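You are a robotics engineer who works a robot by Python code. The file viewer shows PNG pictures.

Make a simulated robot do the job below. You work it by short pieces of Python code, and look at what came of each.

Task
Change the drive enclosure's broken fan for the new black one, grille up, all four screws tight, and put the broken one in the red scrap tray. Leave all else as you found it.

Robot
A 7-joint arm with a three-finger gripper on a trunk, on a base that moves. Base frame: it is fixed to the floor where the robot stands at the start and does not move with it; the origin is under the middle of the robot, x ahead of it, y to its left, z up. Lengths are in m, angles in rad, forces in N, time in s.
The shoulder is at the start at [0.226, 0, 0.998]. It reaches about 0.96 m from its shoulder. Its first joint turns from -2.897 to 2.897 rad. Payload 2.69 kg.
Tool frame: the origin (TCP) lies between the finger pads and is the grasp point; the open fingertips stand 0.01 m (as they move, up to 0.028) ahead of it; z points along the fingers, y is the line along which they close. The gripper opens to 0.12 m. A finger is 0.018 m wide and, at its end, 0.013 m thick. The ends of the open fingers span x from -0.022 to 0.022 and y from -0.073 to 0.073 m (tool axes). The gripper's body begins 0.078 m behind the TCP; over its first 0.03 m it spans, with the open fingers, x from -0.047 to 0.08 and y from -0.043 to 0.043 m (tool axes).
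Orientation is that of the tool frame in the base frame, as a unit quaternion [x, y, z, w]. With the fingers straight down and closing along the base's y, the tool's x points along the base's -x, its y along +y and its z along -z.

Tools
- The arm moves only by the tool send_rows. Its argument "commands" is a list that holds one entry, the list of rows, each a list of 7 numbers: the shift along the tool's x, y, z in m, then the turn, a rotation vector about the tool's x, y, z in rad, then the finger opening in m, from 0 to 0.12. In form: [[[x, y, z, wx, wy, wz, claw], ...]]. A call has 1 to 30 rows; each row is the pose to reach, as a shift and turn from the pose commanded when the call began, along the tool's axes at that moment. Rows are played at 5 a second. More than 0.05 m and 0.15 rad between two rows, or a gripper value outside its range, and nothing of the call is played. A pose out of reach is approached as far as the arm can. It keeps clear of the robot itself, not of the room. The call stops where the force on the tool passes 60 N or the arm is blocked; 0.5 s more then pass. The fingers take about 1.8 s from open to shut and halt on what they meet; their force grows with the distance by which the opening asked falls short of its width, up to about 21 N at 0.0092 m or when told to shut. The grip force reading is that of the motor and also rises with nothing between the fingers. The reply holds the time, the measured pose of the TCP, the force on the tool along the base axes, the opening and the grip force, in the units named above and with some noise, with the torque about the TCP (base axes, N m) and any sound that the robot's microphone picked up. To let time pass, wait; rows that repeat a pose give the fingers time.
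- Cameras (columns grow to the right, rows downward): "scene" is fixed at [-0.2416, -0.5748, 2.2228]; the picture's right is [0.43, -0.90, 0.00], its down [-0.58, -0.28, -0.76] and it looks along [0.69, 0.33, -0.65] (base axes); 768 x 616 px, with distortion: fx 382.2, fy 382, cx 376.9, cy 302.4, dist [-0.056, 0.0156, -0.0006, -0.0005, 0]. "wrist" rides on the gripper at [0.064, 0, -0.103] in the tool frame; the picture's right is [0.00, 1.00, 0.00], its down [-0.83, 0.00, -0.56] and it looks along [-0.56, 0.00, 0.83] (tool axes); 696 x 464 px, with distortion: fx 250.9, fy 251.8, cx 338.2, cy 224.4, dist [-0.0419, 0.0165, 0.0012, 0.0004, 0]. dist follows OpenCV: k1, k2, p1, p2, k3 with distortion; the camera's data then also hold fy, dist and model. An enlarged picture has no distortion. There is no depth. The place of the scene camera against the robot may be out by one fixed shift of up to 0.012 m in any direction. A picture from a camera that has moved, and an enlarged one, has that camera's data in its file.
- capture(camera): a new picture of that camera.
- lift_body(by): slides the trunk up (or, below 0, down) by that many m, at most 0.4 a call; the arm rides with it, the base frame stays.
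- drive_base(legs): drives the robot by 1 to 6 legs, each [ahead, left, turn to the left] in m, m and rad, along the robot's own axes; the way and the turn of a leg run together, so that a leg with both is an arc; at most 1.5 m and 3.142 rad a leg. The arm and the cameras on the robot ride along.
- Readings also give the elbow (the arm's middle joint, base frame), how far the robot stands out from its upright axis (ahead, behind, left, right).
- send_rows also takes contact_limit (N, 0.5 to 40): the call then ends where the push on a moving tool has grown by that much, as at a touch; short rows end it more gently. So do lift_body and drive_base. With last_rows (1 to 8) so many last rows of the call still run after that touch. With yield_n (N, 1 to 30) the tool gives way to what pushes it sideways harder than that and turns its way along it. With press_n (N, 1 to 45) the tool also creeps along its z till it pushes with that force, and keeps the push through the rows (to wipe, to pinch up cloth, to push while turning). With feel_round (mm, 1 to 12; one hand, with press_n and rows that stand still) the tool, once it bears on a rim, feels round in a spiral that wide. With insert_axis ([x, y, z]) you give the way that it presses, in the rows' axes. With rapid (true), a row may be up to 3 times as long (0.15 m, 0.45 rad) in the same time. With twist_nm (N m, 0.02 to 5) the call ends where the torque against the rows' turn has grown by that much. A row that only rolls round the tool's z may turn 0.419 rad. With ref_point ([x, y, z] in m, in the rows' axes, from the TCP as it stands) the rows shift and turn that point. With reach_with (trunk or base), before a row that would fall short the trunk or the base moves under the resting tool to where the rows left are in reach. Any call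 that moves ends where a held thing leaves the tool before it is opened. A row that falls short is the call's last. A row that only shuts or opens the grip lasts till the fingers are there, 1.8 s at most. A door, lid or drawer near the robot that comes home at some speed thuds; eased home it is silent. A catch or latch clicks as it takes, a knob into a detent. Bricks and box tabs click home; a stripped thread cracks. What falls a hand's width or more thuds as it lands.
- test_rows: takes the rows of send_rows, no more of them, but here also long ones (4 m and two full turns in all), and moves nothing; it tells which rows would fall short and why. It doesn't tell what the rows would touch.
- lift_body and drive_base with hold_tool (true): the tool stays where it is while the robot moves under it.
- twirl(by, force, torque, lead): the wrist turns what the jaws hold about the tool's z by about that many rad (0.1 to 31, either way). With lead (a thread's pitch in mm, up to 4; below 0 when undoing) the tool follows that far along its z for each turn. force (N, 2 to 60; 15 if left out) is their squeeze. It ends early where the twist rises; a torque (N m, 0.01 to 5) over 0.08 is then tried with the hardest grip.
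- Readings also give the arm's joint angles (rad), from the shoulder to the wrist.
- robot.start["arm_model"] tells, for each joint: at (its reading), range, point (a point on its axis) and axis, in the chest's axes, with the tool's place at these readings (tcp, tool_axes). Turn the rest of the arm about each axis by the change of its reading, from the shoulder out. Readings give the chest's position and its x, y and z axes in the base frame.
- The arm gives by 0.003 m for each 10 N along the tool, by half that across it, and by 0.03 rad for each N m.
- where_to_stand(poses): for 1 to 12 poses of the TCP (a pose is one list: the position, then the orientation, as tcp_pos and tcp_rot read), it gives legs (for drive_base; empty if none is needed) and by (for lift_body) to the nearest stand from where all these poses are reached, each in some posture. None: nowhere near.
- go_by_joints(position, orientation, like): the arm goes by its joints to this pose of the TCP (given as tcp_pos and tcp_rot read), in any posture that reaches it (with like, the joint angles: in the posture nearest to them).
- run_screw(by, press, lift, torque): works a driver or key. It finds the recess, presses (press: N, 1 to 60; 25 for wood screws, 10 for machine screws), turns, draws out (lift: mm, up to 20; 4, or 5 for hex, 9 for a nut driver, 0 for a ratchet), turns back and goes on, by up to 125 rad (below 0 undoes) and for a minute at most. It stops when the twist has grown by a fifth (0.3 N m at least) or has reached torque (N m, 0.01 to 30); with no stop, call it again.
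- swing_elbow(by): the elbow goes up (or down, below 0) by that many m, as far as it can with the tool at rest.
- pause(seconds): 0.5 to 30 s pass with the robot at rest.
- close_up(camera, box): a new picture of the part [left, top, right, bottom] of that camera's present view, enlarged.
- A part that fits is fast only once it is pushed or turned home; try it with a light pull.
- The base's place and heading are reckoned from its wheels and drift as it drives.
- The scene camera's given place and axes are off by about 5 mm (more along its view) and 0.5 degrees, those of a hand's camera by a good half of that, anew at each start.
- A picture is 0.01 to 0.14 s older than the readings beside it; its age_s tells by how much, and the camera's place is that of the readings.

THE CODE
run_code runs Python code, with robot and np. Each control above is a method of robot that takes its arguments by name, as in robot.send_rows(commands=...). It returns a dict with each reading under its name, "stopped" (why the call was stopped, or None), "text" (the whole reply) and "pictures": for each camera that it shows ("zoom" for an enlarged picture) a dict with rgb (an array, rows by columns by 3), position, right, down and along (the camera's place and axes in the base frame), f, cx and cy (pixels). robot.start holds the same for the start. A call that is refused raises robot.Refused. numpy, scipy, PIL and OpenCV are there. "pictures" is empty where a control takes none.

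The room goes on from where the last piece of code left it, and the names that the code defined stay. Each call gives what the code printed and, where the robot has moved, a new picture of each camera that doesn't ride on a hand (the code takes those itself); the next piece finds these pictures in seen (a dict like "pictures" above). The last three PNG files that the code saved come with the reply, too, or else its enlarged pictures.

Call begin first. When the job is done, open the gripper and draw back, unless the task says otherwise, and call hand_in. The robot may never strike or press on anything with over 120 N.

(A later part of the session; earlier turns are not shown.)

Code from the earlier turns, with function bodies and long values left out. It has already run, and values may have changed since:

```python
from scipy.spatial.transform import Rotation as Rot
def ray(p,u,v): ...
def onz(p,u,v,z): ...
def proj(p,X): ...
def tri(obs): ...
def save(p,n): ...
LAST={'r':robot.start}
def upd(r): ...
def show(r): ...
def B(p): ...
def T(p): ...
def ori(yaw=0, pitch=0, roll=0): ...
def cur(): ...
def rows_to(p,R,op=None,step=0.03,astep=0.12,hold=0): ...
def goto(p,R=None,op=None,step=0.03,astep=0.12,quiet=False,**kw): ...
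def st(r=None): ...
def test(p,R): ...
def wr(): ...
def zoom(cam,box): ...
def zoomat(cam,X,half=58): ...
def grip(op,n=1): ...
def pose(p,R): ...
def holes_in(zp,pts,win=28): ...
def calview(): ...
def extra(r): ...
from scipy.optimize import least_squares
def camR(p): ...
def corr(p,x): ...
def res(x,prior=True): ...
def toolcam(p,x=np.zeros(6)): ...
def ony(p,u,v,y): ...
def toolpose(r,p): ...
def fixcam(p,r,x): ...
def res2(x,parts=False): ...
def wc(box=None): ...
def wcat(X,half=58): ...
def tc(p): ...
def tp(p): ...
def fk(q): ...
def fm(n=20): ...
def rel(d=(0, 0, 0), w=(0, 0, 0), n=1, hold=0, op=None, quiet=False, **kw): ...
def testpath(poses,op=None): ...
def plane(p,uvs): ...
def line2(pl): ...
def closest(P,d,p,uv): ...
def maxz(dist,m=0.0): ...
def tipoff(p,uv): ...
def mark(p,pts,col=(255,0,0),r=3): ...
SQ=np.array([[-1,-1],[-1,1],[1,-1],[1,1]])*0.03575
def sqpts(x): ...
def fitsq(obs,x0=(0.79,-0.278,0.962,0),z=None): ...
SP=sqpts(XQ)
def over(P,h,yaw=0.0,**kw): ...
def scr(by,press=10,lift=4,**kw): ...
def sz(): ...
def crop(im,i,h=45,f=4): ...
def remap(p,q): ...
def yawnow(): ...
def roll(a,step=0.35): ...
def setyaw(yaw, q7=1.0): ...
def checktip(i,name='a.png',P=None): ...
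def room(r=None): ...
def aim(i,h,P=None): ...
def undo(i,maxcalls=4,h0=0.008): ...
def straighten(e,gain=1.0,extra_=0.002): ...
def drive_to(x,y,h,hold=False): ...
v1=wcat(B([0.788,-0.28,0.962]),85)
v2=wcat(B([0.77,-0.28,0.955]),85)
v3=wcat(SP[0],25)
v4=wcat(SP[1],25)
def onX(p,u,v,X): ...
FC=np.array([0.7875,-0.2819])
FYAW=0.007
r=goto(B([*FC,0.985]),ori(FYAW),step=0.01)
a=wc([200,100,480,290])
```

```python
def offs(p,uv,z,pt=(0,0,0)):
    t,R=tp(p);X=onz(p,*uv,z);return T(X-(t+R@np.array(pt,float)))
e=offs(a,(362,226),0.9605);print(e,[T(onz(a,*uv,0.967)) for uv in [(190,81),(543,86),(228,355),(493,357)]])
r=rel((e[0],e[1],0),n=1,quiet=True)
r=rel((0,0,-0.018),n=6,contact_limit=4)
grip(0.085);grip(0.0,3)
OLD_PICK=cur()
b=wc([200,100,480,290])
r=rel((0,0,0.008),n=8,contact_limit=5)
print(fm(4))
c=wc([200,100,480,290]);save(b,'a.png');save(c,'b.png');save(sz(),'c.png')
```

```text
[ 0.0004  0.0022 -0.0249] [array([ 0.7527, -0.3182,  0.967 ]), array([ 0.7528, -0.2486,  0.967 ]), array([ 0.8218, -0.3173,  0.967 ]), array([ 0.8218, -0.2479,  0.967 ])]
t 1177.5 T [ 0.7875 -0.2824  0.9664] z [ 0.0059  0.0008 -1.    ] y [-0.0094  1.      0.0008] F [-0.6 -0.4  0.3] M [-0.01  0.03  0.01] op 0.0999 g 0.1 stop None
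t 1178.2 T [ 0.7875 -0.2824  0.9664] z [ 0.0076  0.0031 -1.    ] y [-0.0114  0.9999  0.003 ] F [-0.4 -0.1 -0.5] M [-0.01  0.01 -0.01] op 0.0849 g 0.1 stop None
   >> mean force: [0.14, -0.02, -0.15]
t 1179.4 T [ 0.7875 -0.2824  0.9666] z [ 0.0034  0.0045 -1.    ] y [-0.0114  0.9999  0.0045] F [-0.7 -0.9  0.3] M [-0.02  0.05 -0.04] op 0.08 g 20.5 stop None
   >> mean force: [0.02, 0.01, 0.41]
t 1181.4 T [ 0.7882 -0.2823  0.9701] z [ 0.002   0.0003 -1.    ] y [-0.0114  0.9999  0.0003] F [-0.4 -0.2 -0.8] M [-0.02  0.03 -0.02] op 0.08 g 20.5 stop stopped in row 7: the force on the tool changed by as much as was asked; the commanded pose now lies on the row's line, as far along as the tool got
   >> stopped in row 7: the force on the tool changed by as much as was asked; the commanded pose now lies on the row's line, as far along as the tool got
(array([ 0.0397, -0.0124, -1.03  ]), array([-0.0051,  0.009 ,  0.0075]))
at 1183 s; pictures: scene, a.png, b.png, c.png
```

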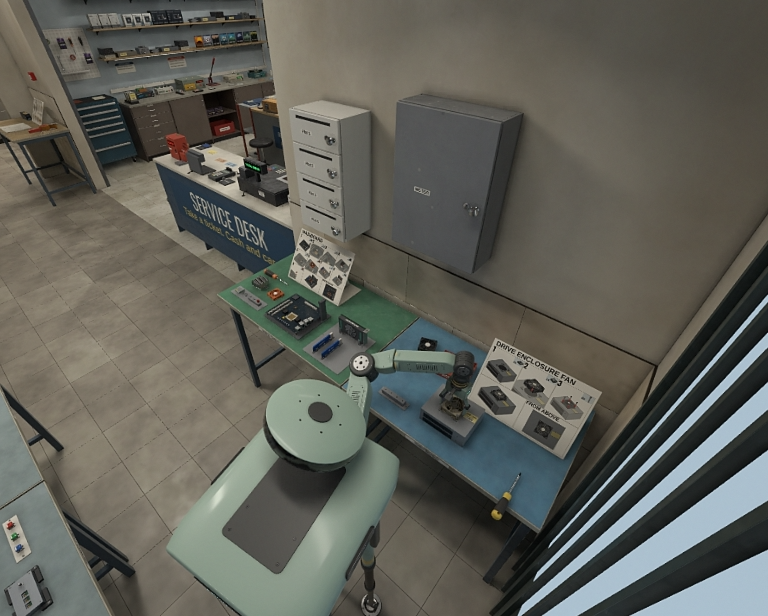

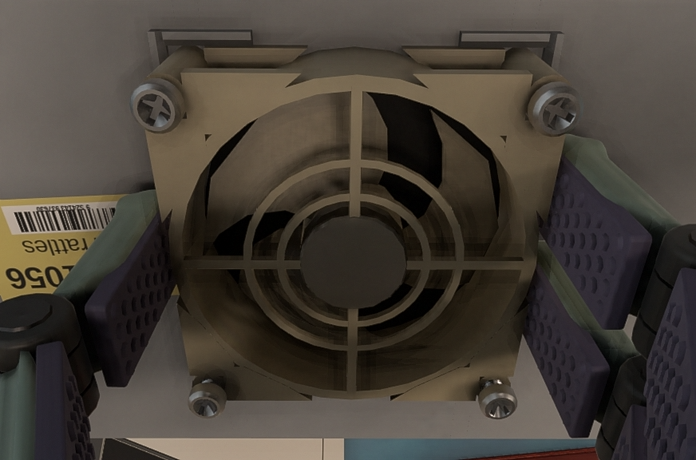

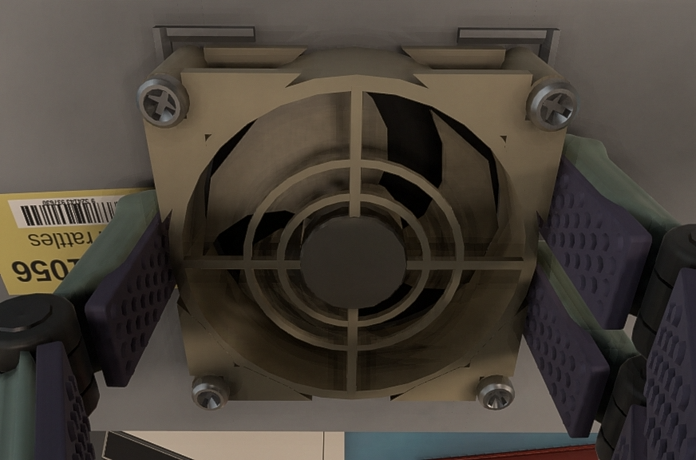

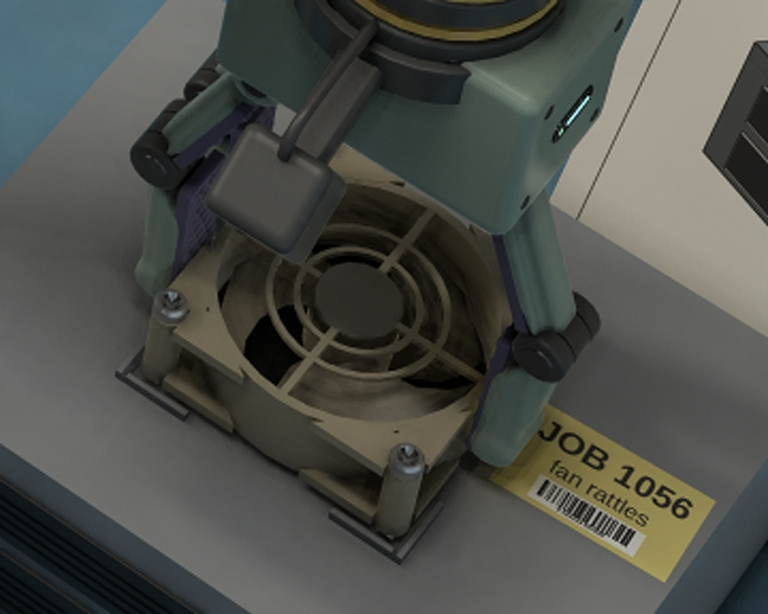

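```python
r=rel((0,0,0.0015),n=2,hold=2)
F,M=fm(12);print(F,M,'offset X,Y',-M[1]/(F[2]+1.0),M[0]/(F[2]+1.0))
d=wc([200,100,480,290]);save(d,'a.png')
r=rel((0,0,-0.0015),n=2,hold=1)
```

```text
t 1184.4 T [ 0.7869 -0.2844  0.9722] z [ 0.002   0.0003 -1.    ] y [-0.0114  0.9999  0.0003] F [ 0.   1.  -1.3] M [ 0.   -0.01  0.01] op 0.08 g 20.3 stop None
   >> mean force: [-0.32, -0.2, -2.94]
[ 0.0431 -0.0374 -1.1283] [ 0.0066  0.001  -0.0108] offset X,Y 0.007494314742889449 -0.05181313515232621
t 1191.2 T [ 0.7878 -0.2835  0.9711] z [ 0.  0. -1.] y [-0.0114  0.9999  0.    ] F [ 1.   0.5 -0.8] M [-0.01  0.01  0.  ] op 0.08 g 20.9 stop None
at 1191 s; pictures: scene, a.png
```

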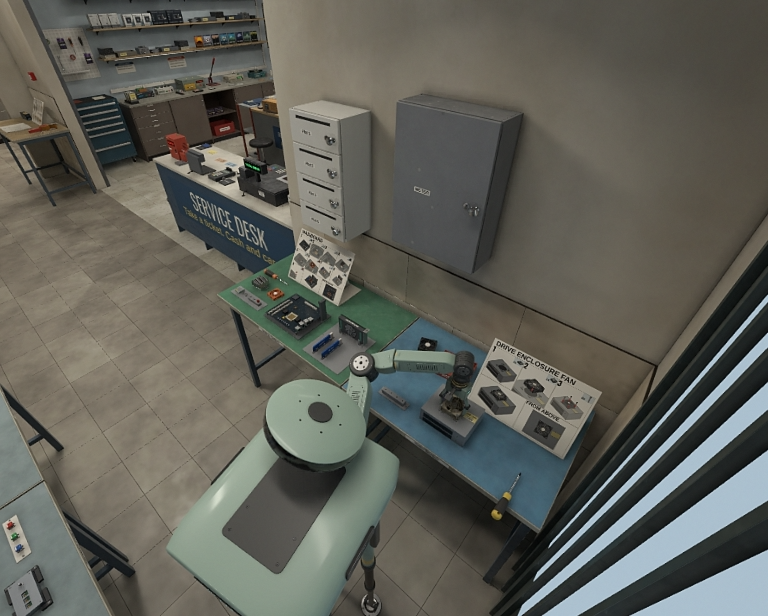

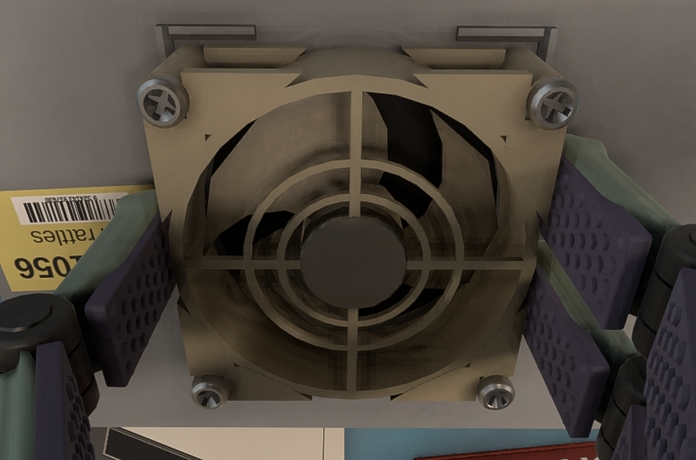

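```python
r=rel((0,0,0.008),n=10,contact_limit=4)
F,M=fm(6);print(F,M)
d=wc([200,100,480,290]);save(d,'a.png');save(sz(),'b.png')
```

```text
t 1193.5 T [ 0.7879 -0.2838  0.9786] z [ 0.  0. -1.] y [-0.0114  0.9999  0.    ] F [ 0.3 -0.2 -1.7] M [-0.07 -0.04  0.  ] op 0.08 g 20.7 stop None
[ 0.1134  0.0087 -1.0017] [-0.0029 -0.0146 -0.0133]
at 1197 s; pictures: scene, a.png, b.png
```

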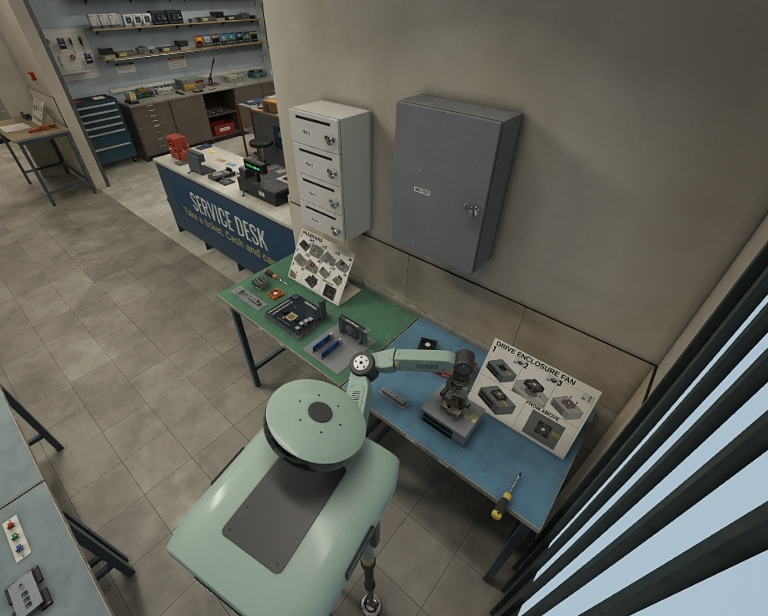

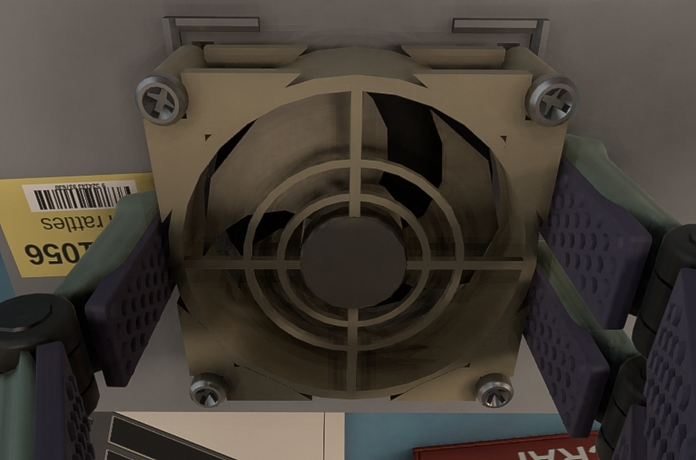

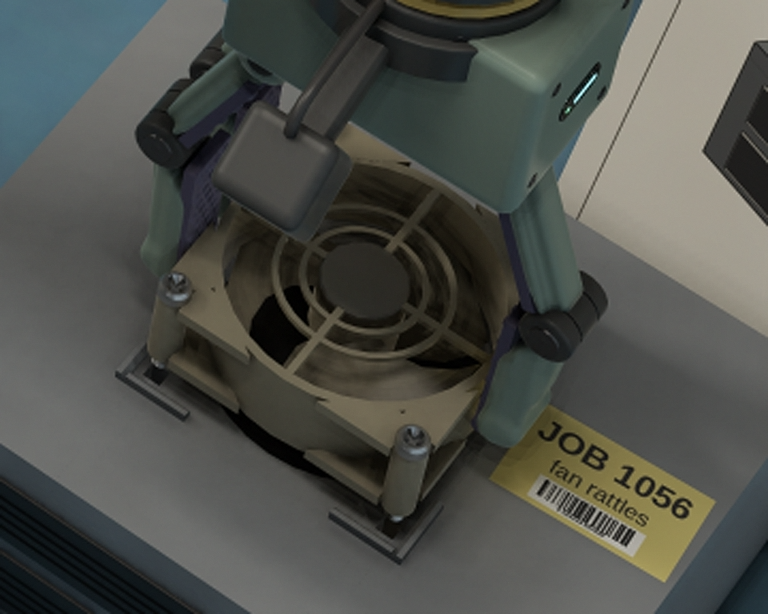

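```python
SEAT_IMG=b
r=rel((0,0,0.02),n=4,quiet=True)
r=goto(B([0.83,-0.05,1.0]),ori(0),step=0.015)
r=goto(B([0.83,-0.05,0.91]),ori(0),step=0.012)
save(wc(),'a.png')
r=rel((0,0,-0.024),n=16,contact_limit=3)
print(fm(4));st()
d=wc([200,100,480,290]);save(d,'b.png');save(zoomat('scene',cur()[0],25),'c.png')
```

```text
t 1201.4 T [ 0.8298 -0.0501  1.    ] z [ 0.0062 -0.0012 -1.    ] y [-0.0012  1.     -0.0012] F [ 0.5 -0.7 -0.5] M [0.   0.   0.01] op 0.08 g 21.0 stop None
t 1203.5 T [ 0.8307 -0.0511  0.9106] z [ 0.0077  0.003  -1.    ] y [0.0008 1.     0.0031] F [-0.9  0.6 -0.8] M [ 0.04  0.02 -0.04] op 0.08 g 20.6 stop None
t 1207.0 T [ 0.83   -0.0496  0.8914] z [ 0.0077  0.003  -1.    ] y [0.0008 1.     0.0031] F [ 0.2 -0.4  1.3] M [-0.02 -0.01 -0.01] op 0.08 g 20.4 stop stopped in row 15: the force on the tool changed by as much as was asked; the commanded pose now lies on the row's line, as far along as the tool got
   >> stopped in row 15: the force on the tool changed by as much as was asked; the commanded pose now lies on the row's line, as far along as the tool got
(array([-0.1659,  0.0659,  0.17  ]), array([0.0197, 0.0132, 0.0225]))
t 1209.1 T [ 0.83   -0.0496  0.8914] z [ 0.0077  0.003  -1.    ] y [0.0008 1.     0.0031] F [ 0.2 -1.1 -1. ] M [-0.01  0.02  0.03] op 0.08 g 20.1 stop None
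at 1209 s; pictures: scene, a.png, b.png, c.png
```

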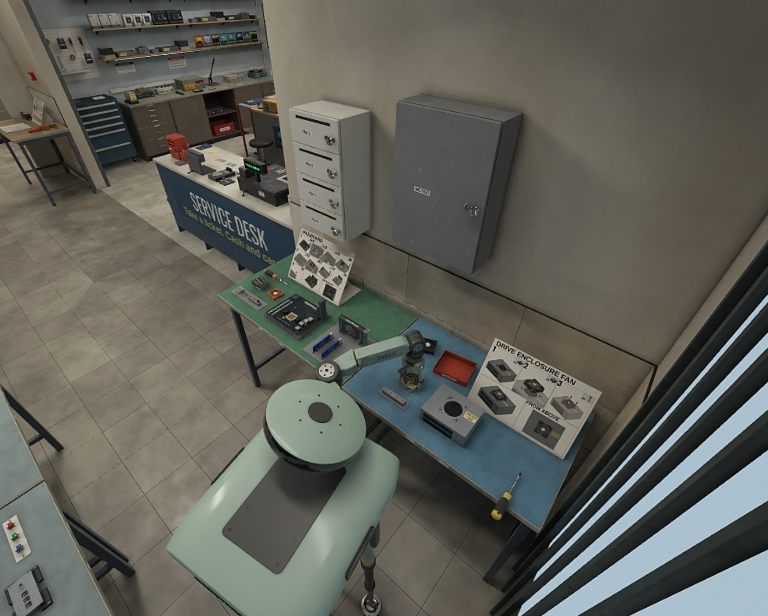

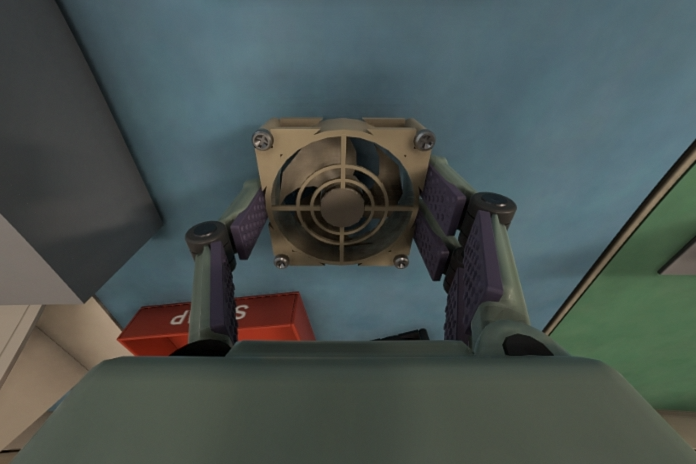

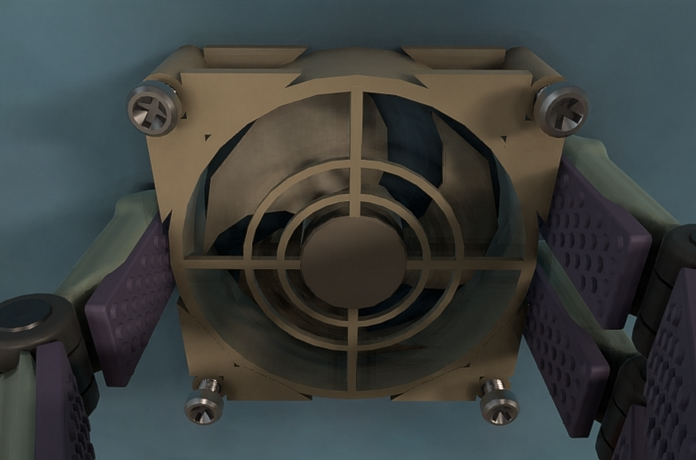

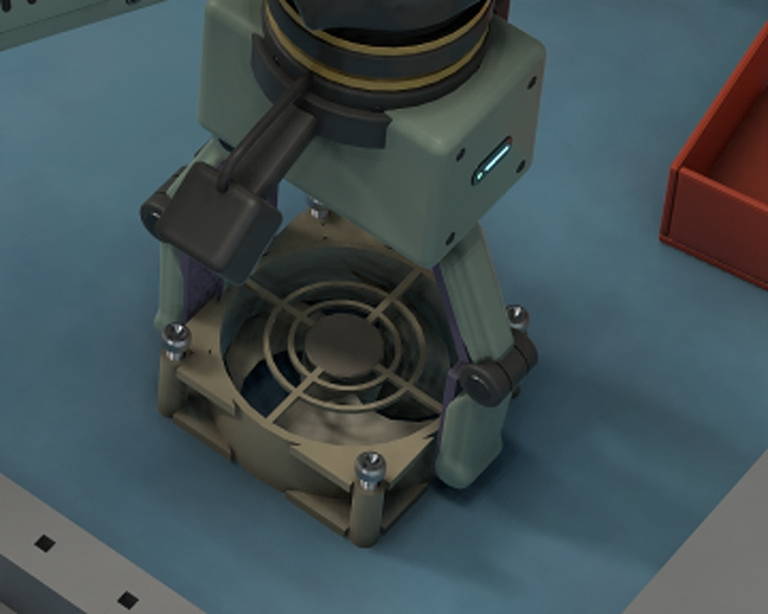

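```python
grip(0.10,2)
r=rel((0,0,0.05),n=5,quiet=True)
r=goto(B([0.80,-0.10,1.02]),ori(0),op=0.12,quiet=True)
r=goto(B([0.7875,-0.282,1.0]),ori(0))
s1=wcat(B([0.7875,-0.282,0.935]),90);save(s1,'a.png')
r=goto(B([0.80,-0.10,1.02]),ori(0),quiet=True)
r=goto(B([0.92,0.0,0.99]),ori(0,0.15));print(r['joint angles'])
W=wc();save(W,'b.png')
n1=wcat(B([1.05,0.03,0.88]),60);save(n1,'c.png')
```

```text
t 1210.0 T [ 0.8299 -0.0495  0.8914] z [-0.0003  0.002  -1.    ] y [-0.0012  1.      0.002 ] F [-1.2 -0.5  0.5] M [ 0.   -0.01 -0.01] op 0.0994 g 0.0 stop None
   >> mean force: [-0.01, 0.44, 0.13]
t 1214.6 T [ 0.7882 -0.283   1.0007] z [-0.0015 -0.0042 -1.    ] y [ 0.0067  1.     -0.0042] F [0.4 0.2 0.8] M [-0.01 -0.03 -0.02] op 0.1198 g 0.0 stop None
t 1218.1 T [0.9195 0.0003 0.9891] z [ 0.1426  0.003  -0.9898] y [0.0014 1.     0.0032] F [-0.6  0.   0.9] M [ 0.01 -0.02 -0.01] op 0.1198 g 0.1 stop None
[-0.71, 1.834, 1.339, 1.183, 1.454, 1.744, 2.822]
at 1218 s; pictures: scene, a.png, b.png, c.png
```

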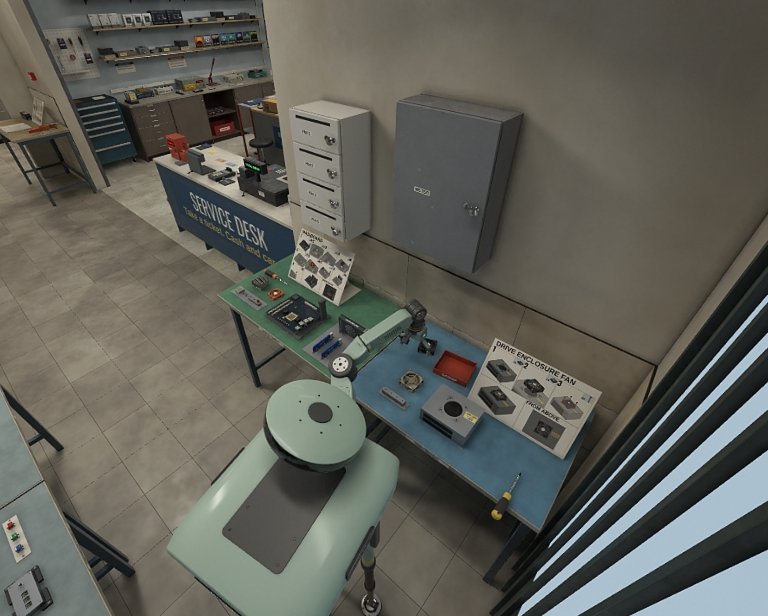

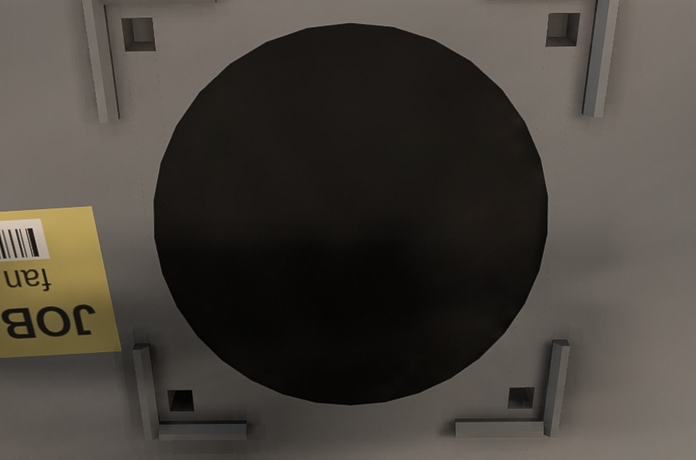

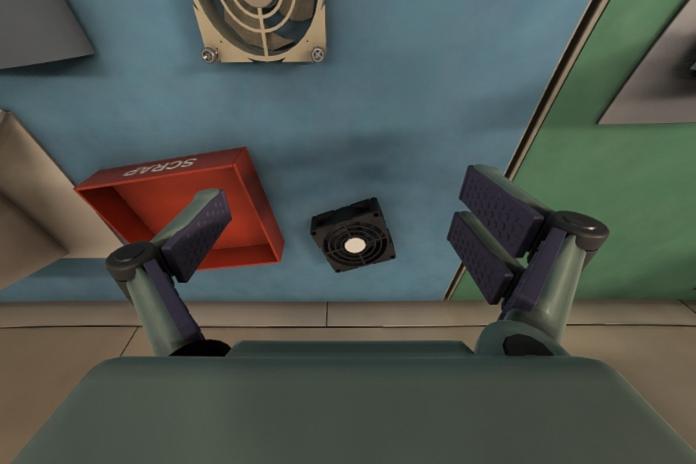

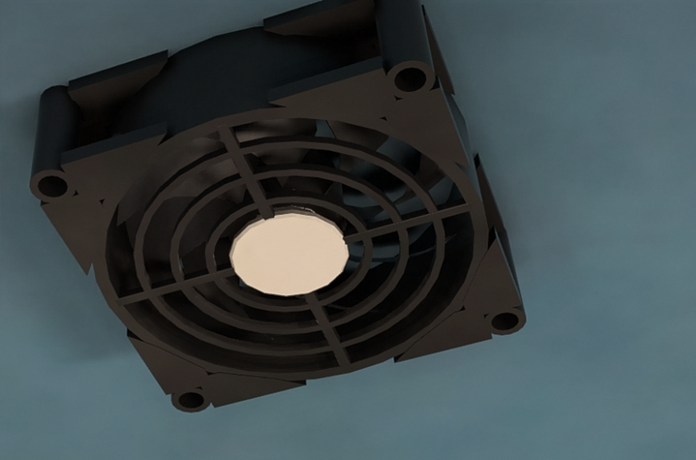

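```python
xs,e=fitsq([(s1,0,(139,34)),(s1,1,(562.5,30)),(s1,2,(181,400)),(s1,3,(521,397.5))],(0.7875,-0.282,0.935,0));print('seat',xs,e)
xn,e=fitsq([(n1,0,(52,186)),(n1,1,(410,79)),(n1,2,(190,402)),(n1,3,(506,321))],(1.07,0.02,0.885,0.3));print('new',xn,e)
print(robot.where_to_stand(poses=[pose(B([xn[0],xn[1],zz]),ori(xn[3])) for zz in (0.89,0.98)]+[pose(B([0.7875,-0.282,0.97]),ori())])['text'])
r=goto(B([0.85,-0.05,1.0]),ori(0.3),quiet=True)
c=B([0.215,-0.17,0]);r=drive_to(c[0],c[1],LAST['r']['robot x, y, heading'][2],hold=True)
r=goto(B([xn[0],xn[1],0.95]),ori(xn[3]),op=0.11);print(r['joint angles'])
n2=wcat(B(xn[:3]),95);save(mark(n2,list(sqpts(xn))),'a.png')
```

```text
seat [ 0.7894 -0.2818  0.9316  0.008 ] [ 0.1  0.3  0.3 -0.2 -0.2  0.1 -0.3 -0.2]
new [1.0535 0.0177 0.8835 0.3872] [-0.9  0.4  0.4  0.1  0.8 -1.3 -0.2  0.7]
legs: [[0.225, 0.0, 0.0]]
by: 0.0
t 1222.1 T [ 0.8462 -0.0522  1.0007] z [ 0.0077  0.0022 -1.    ] y [-0.2917  0.9565 -0.0001] F [-0.   0.4  0.4] M [-0.02  0.01 -0.01] op 0.1198 g 0.1 stop None
[0.153, -0.2204, -0.07] [-0.998, 1.88, 1.169, 1.883, 1.145, 1.831, 2.033]
t 1224.1 T [1.0523 0.0181 0.9499] z [-0.0038 -0.0013 -1.    ] y [-0.3784  0.9256  0.0002] F [ 0.7  0.7 -0.1] M [ 0.02  0.01 -0.01] op 0.1105 g 0.0 stop None
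[-0.55, 1.82, 1.452, 0.997, 1.419, 1.806, 2.471]
at 1224 s; pictures: scene, a.png
```

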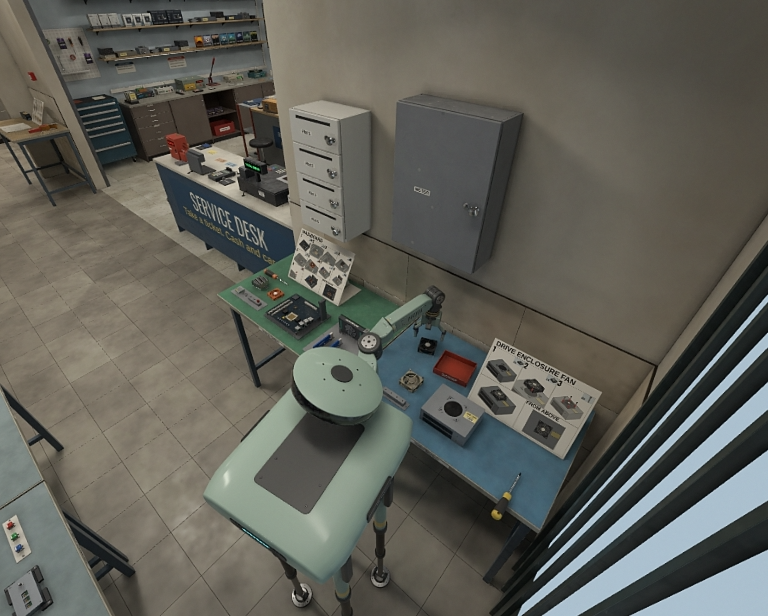

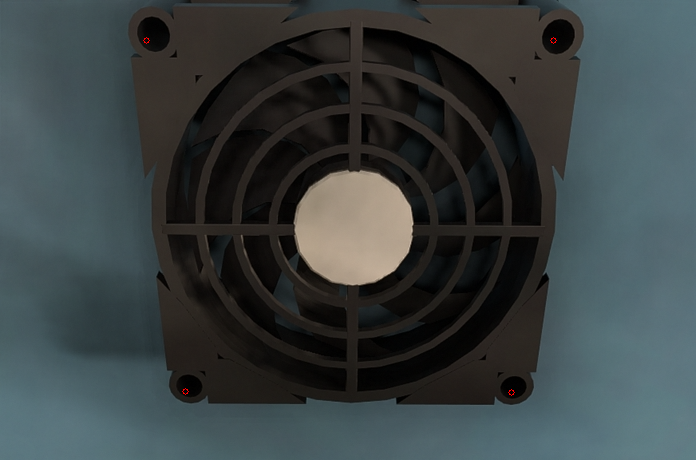

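```python
xn,e=fitsq([(n2,0,(153,35)),(n2,1,(559,36)),(n2,2,(189,386)),(n2,3,(514,388))],xn);print('new',xn,e)
t,R=tp(n2);t=T(t);yw=np.arctan2(-T(R[:,1])[0],T(R[:,1])[1]);print(t,yw)
r=rel((xn[0]-t[0],xn[1]-t[1],0),(0,0,xn[3]-yw),n=1,op=0.10,hold=1,quiet=True)
r=rel((0,0,-0.035),n=4,quiet=True)
r=rel((0,0,0.892-LAST['r']['tcp_pos'][2]),n=8,contact_limit=4)
grip(0.085);grip(0.0,3)
FB=[200,100,480,290]
b=wc(FB);NEW_PICK=cur()
r=rel((0,0,0.01),n=4)
print(fm(3))
c=wc(FB);save(c,'a.png')
```

```text
new [1.0526 0.0184 0.8826 0.3838] [ 0.  -0.6 -0.2  0.3  0.2  0.6  0.  -0.3]
[1.0526 0.0182 0.9497] 0.3851338948335822
t 1227.6 T [1.0546 0.0169 0.8916] z [-0.0044  0.0006 -1.    ] y [-0.3784  0.9256  0.0022] F [-0.3  1.1 -0.8] M [-0.    0.01  0.01] op 0.0996 g 0.1 stop None
t 1228.4 T [1.0533 0.0181 0.8915] z [-0.0025  0.0012 -1.    ] y [-0.3784  0.9256  0.0021] F [-0.2 -0.1  0.1] M [-0.03 -0.06  0.  ] op 0.0848 g 0.1 stop None
   >> mean force: [-0.01, -0.1, 0.12]
t 1229.6 T [1.0532 0.018  0.8917] z [-0.0025  0.0012 -1.    ] y [-0.3784  0.9256  0.0021] F [ 0.6 -0.3  0. ] M [ 0.06  0.01 -0.04] op 0.0799 g 21.1 stop None
   >> mean force: [0.01, -0.18, 0.03]
t 1230.7 T [1.0539 0.0184 0.9009] z [-0.0044  0.0006 -1.    ] y [-0.3784  0.9256  0.0022] F [ 0.2  0.3 -1.4] M [-0.    0.01  0.02] op 0.0799 g 20.7 stop None
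(array([ 0.0264, -0.2347, -1.1267]), array([ 0.0023,  0.0041, -0.0067]))
at 1232 s; pictures: scene, a.png
```

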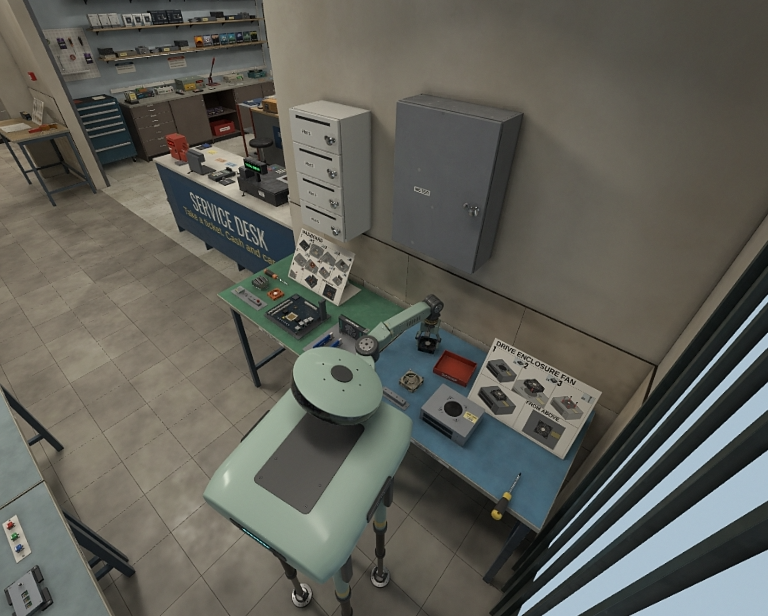

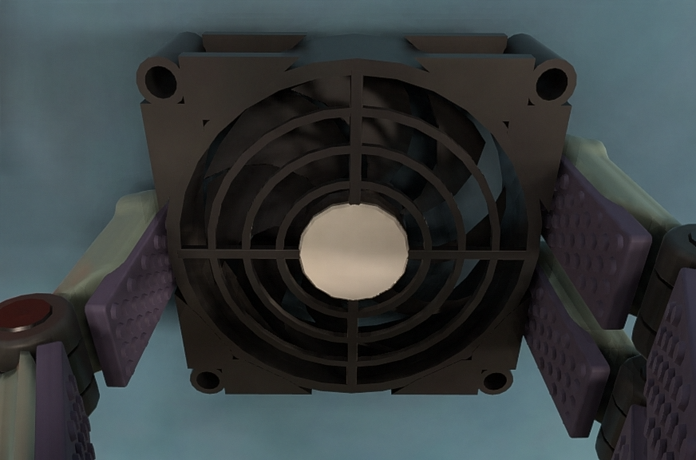

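```python
def fit_inhand(p,uvs):
    q=tc(p)
    def pts(x):
        L=np.array([[-a,b,0] for a,b in SQ]);return Rot.from_rotvec(x[3:6]).apply(L)+x[:3]
    s=least_squares(lambda x:(proj(q,pts(x))-np.array(uvs)).ravel(),[0,0,0.006,0,0,0],x_scale=0.001)
    return s.x,np.round(s.fun,1)
IH,e=fit_inhand(c,[(161,81),(552,82),(207,380),(494,381)]);print(IH,e)
r=rel((0,0,0.10),n=7,quiet=True)
r=goto(B([0.90,-0.12,1.0]),ori(0.1),step=0.02,quiet=True)
r=goto(B([0.86,-0.282,0.99]),ori(0.008),step=0.015);print(r['joint angles'])
s2_=wc([240,0,450,140]);save(mark(s2_,list(sqpts(xs))),'a.png')
```

```text
[ 0.0009 -0.0001  0.0094  0.0051 -0.0073  0.0045] [-0.2 -0.6 -0.3  0.8  0.   0.2  0.8 -0.4]
t 1239.5 T [ 0.8601 -0.2843  0.9884] z [ 0.0017  0.0023 -1.    ] y [-0.0114  0.9999  0.0022] F [ 0.5 -0.3 -0.6] M [-0.01  0.04  0.  ] op 0.0799 g 21.0 stop None
[-0.431, 1.951, 1.292, 1.78, 1.136, 1.745, 1.885]
at 1239 s; pictures: scene, a.png
```

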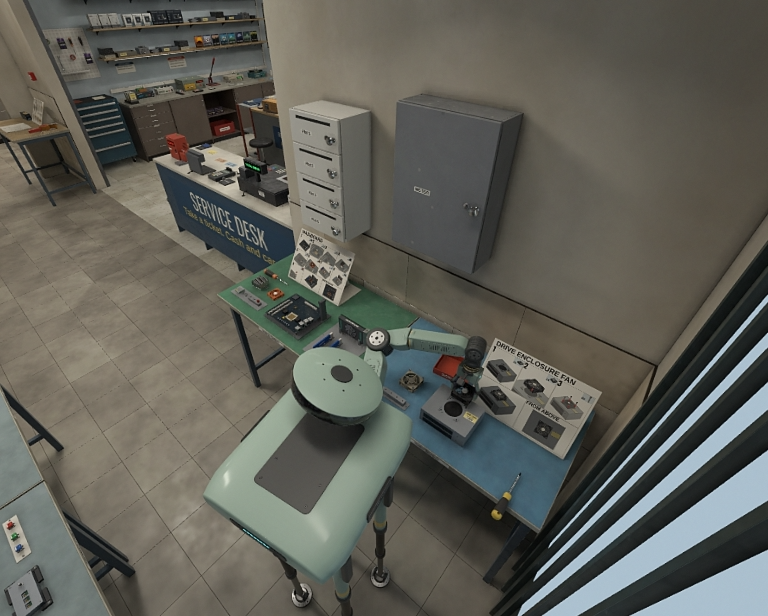

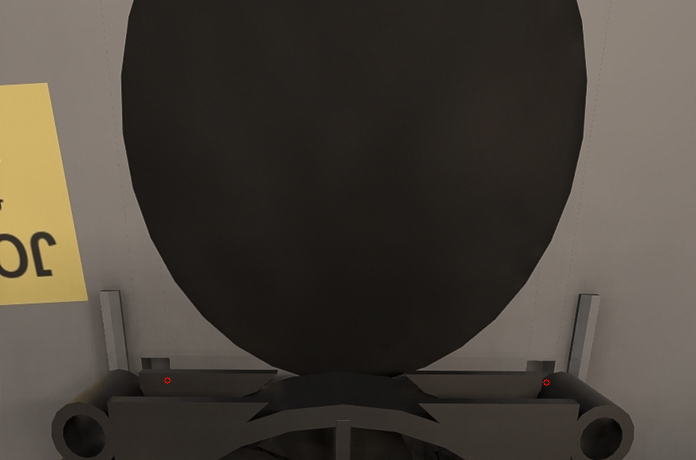

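```python
r=goto(B([0.805,-0.283,0.976]),ori(0.008),step=0.01)
s3=wc([230,60,460,210]);save(mark(s3,list(sqpts(xs))),'a.png')
```

```text
t 1241.0 T [ 0.8046 -0.2818  0.9769] z [-0.0017 -0.0023 -1.    ] y [-0.0032  1.     -0.0022] F [ 0.2 -1.2 -1.3] M [-0.01 -0.    0.03] op 0.0799 g 20.8 stop None
at 1241 s; pictures: scene, a.png
```

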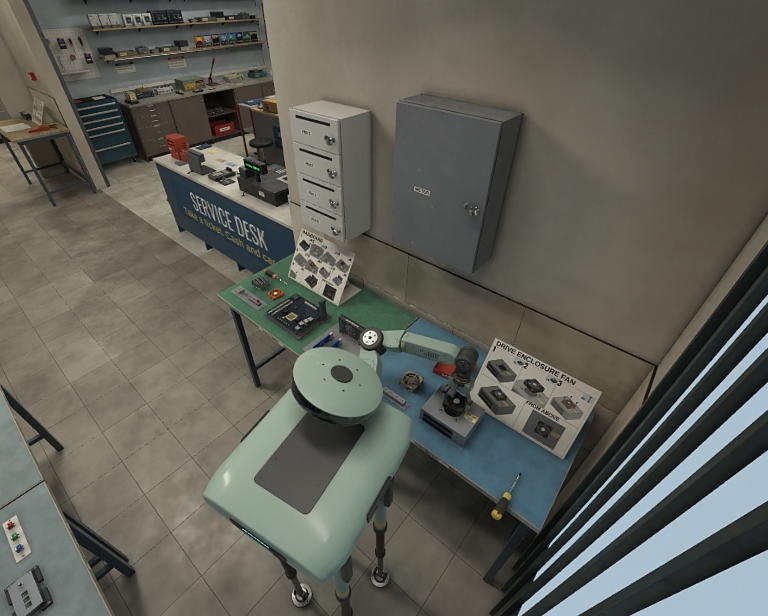

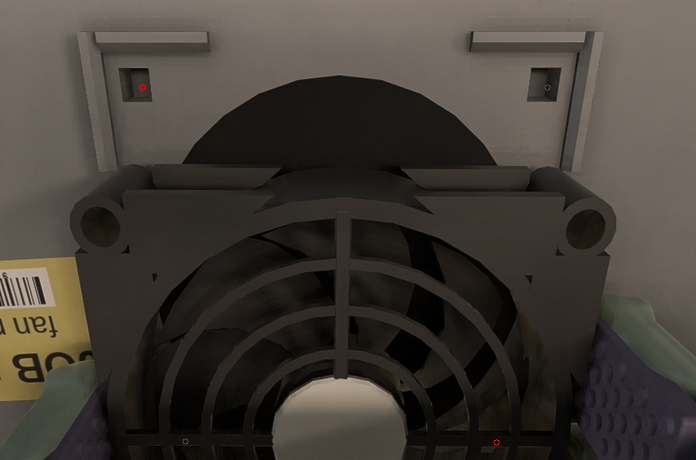

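```python
xs2,e=fitsq([(s3,0,(136,85)),(s3,1,(544,84.5))],xs);print(xs2)
t,R=tp(s3)
fb=T(t+R@(IH[:3]+[0,0,0.025]));yw=np.arctan2(-T(R[:,1])[0],T(R[:,1])[1])-IH[5];print(fb,yw)
d=xs2[:3]-fb;print(d)
r=rel((d[0],d[1],0),(0,0,xs2[3]-yw),n=4,hold=1,quiet=True)
r=rel((0,0,d[2]+0.006),n=2,hold=1,contact_limit=3)
s4=wc([230,60,460,210]);save(s4,'a.png');save(sz(),'b.png')
GP=[onz(s3,*uv,xs2[2]+0.003) for uv in [(78,32),(603,31),(208,32),(471,31)]]
t4,R4=tp(s4)
```

```text
[ 0.7889 -0.2826  0.9325  0.0079]
[ 0.8044 -0.2826  0.9429] -0.0010701112398673871
[-0.0155 -0.     -0.0103]
t 1243.0 T [ 0.7902 -0.2807  0.9713] z [-0.0014 -0.0042 -1.    ] y [-0.0133  0.9999 -0.0042] F [ 0.4  0.2 -1. ] M [-0.01 -0.   -0.02] op 0.0799 g 21.0 stop None
at 1243 s; pictures: scene, a.png, b.png
```

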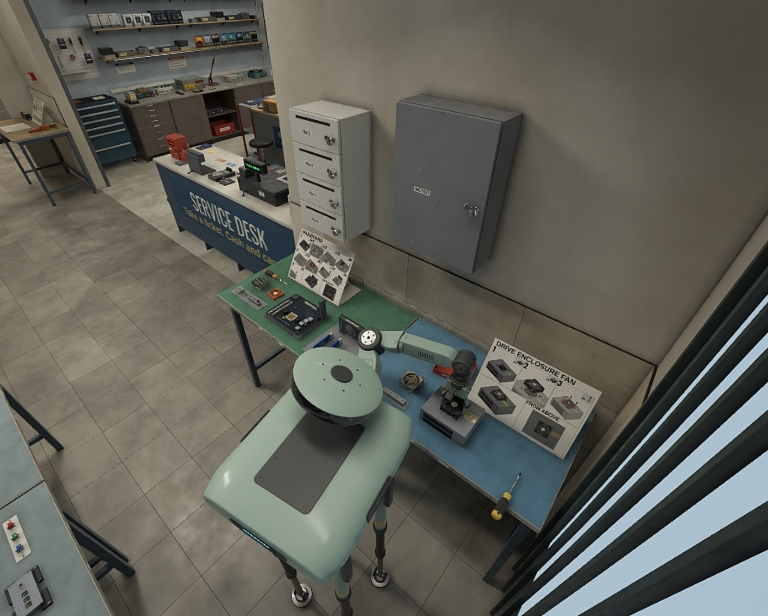

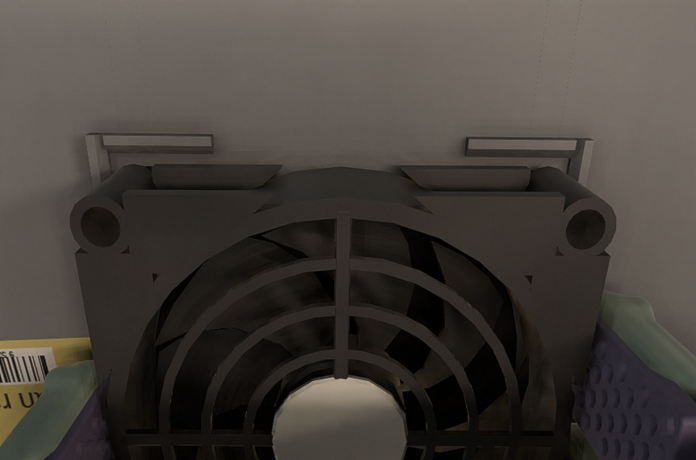

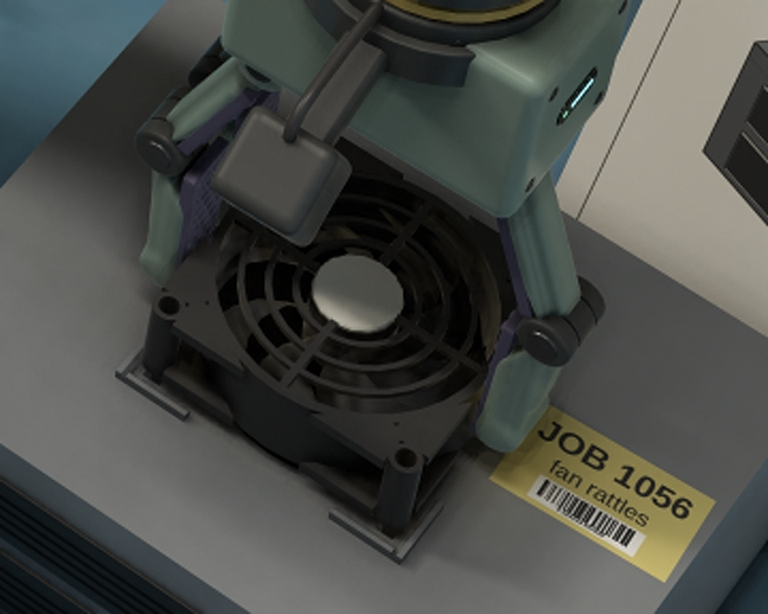

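```python
GPt=np.array([T(g) for g in GP])
def fitguide(p,uvs):
    c0=xs2[:2]
    def pts(x):
        Q=Rot.from_euler('z',x[3]).apply(GPt-[*c0,0])+[*c0,0]+x[:3];return np.array([B(q) for q in Q])
    s=least_squares(lambda x:(proj(p,pts(x))-np.array(uvs)).ravel(),[0,0,0,0],x_scale=0.001)
    return xs2+s.x,np.round(s.fun,1)
x4,e=fitguide(s4,[(85,134),(594,139),(213,135),(466,138)]);print(x4,e)
fb=T(t4+R4@(IH[:3]+[0,0,0.025]));yw=np.arctan2(-T(R4[:,1])[0],T(R4[:,1])[1])-IH[5];d=x4[:3]-fb;print(d,x4[3]-yw)
r=rel((d[0],d[1],0),(0,0,x4[3]-yw),n=1,hold=2)
s5=wc([230,60,460,210])
r=rel((0,0,d[2]-0.003),n=9,contact_limit=3)
print(fm(3))
s6=wc([230,60,460,210]);save(s5,'a.png');save(s6,'b.png');save(sz(),'c.png')
```

```text
[ 0.7886 -0.2813  0.9325  0.0064] [ 0.6 -0.2 -0.2  0.2 -1.   0.4  0.6 -0.4]
[-0.0004 -0.0003 -0.0052] -0.00199782693921291
t 1243.7 T [ 0.7876 -0.2818  0.9716] z [-0.0014 -0.0042 -1.    ] y [-0.0133  0.9999 -0.0042] F [-1.  -0.3 -1.7] M [-0.01  0.02 -0.02] op 0.0799 g 20.3 stop None
   >> mean force: [0.0, -0.17, -0.93]
t 1245.9 T [ 0.7893 -0.2822  0.9664] z [-0.0014 -0.0042 -1.    ] y [-0.0133  0.9999 -0.0042] F [-0.1 -0.5 -0.7] M [ 0.01  0.   -0.05] op 0.0799 g 20.7 stop stopped in row 8: the force on the tool changed by as much as was asked; the commanded pose now lies on the row's line, as far along as the tool got
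   >> stopped in row 8: the force on the tool changed by as much as was asked; the commanded pose now lies on the row's line, as far along as the tool got
(array([ 1.5417, -1.9134,  0.0367]), array([-0.0172, -0.0255, -0.0633]))
at 1247 s; pictures: scene, a.png, b.png, c.png
```

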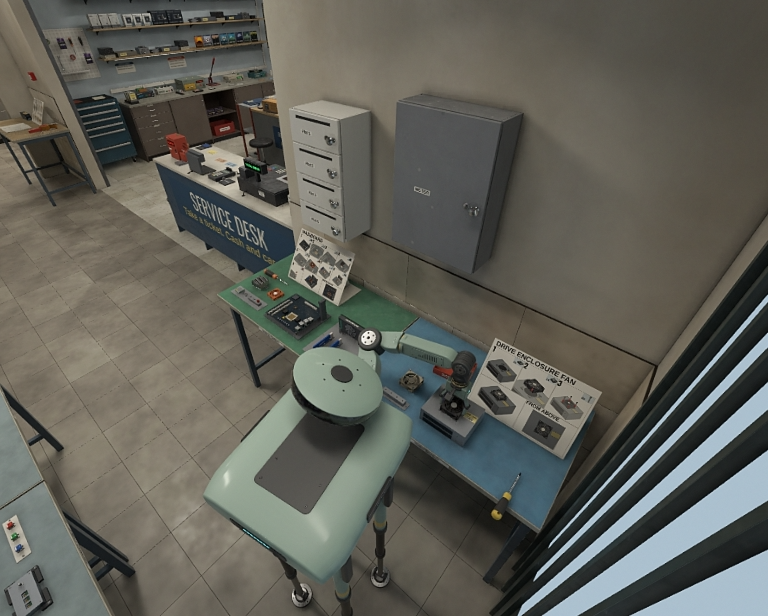

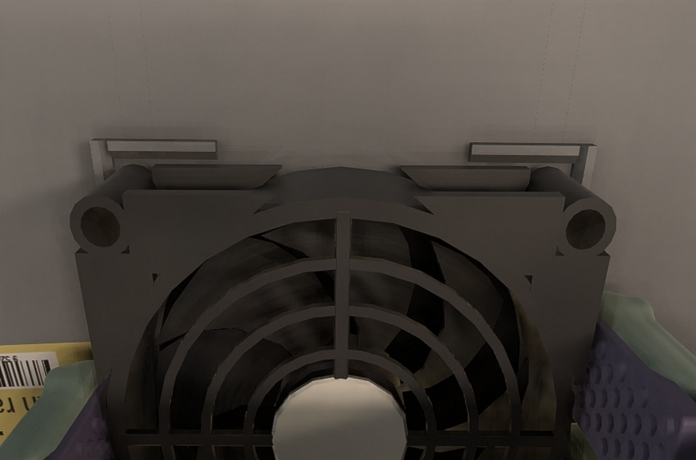

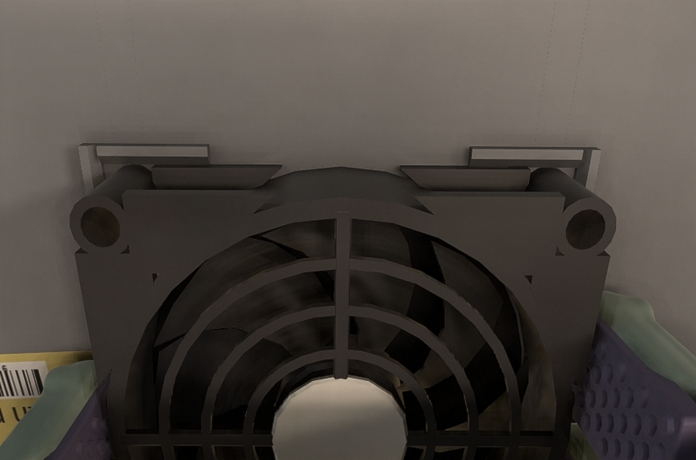

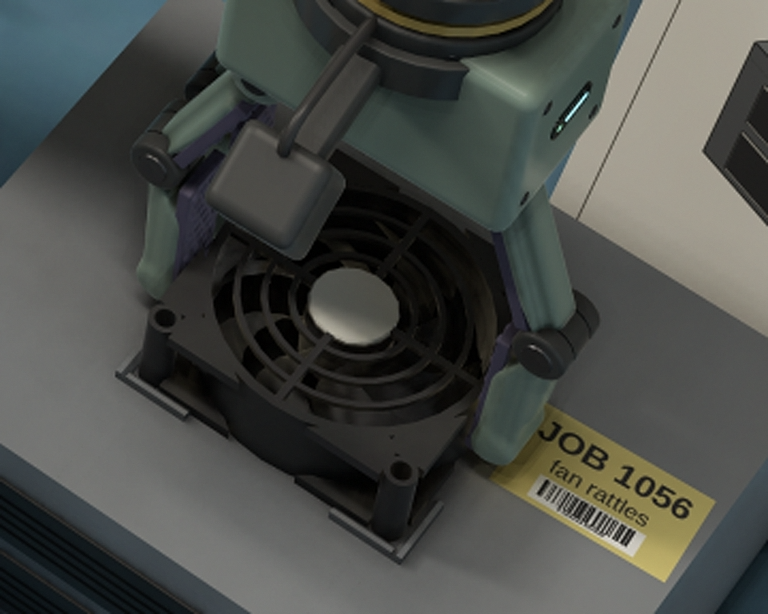

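```python
r=rel((0.0006,-0.0006,0),(0,0,-0.004),n=2,hold=2)
r=rel((0,0,-0.0012),n=2,hold=3)
r=rel((0,0,0.001),n=1,hold=2)
grip(0.10,2)
r=rel((0,0,0.035),n=5,op=0.12,quiet=True)
q1=wcat(B([0.7886,-0.282,0.957]),105);save(q1,'a.png')
r=goto(B([0.70,-0.28,1.03]),ori(0,0.3),quiet=True)
r=goto(B([0.73,-0.28,1.02]),ori(0,0.6))
q2=wcat(B([0.77,-0.28,0.95]),85);save(q2,'b.png')
```

```text
t 1248.3 T [ 0.7893 -0.2821  0.9664] z [-0.0014 -0.0042 -1.    ] y [-0.0133  0.9999 -0.0042] F [ 0.8 -0.5  0.1] M [-0.01  0.02 -0.07] op 0.0799 g 20.2 stop None
   >> mean force: [0.54, -0.74, -0.49]
t 1249.4 T [ 0.7892 -0.2822  0.9662] z [-0.002  -0.0003 -1.    ] y [-0.0114  0.9999 -0.0003] F [ 1.  -0.6  2.8] M [ 0.11  0.01 -0.03] op 0.0799 g 21.2 stop None
   >> mean force: [0.54, -0.8, 2.21]
t 1250.1 T [ 0.7892 -0.2826  0.9656] z [-0.0017 -0.0023 -1.    ] y [-0.0114  0.9999 -0.0022] F [0.1 0.2 0.9] M [ 0.04  0.03 -0.03] op 0.0799 g 21.1 stop None
   >> mean force: [-0.12, 0.41, 0.9]
t 1251.1 T [ 0.7908 -0.2825  0.9671] z [-0.0017 -0.0023 -1.    ] y [-0.0114  0.9999 -0.0022] F [ 0.4  0.  -0.1] M [ 0.01 -0.01 -0.02] op 0.0996 g 0.1 stop None
   >> mean force: [-0.03, -0.01, 0.28]
t 1254.8 T [ 0.7296 -0.2801  1.0183] z [ 0.5613  0.0021 -0.8276] y [-0.0001  1.      0.0025] F [0.3 0.2 0.5] M [ 0.01  0.   -0.02] op 0.1194 g 0.1 stop None
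at 1255 s; pictures: scene, a.png, b.png
```

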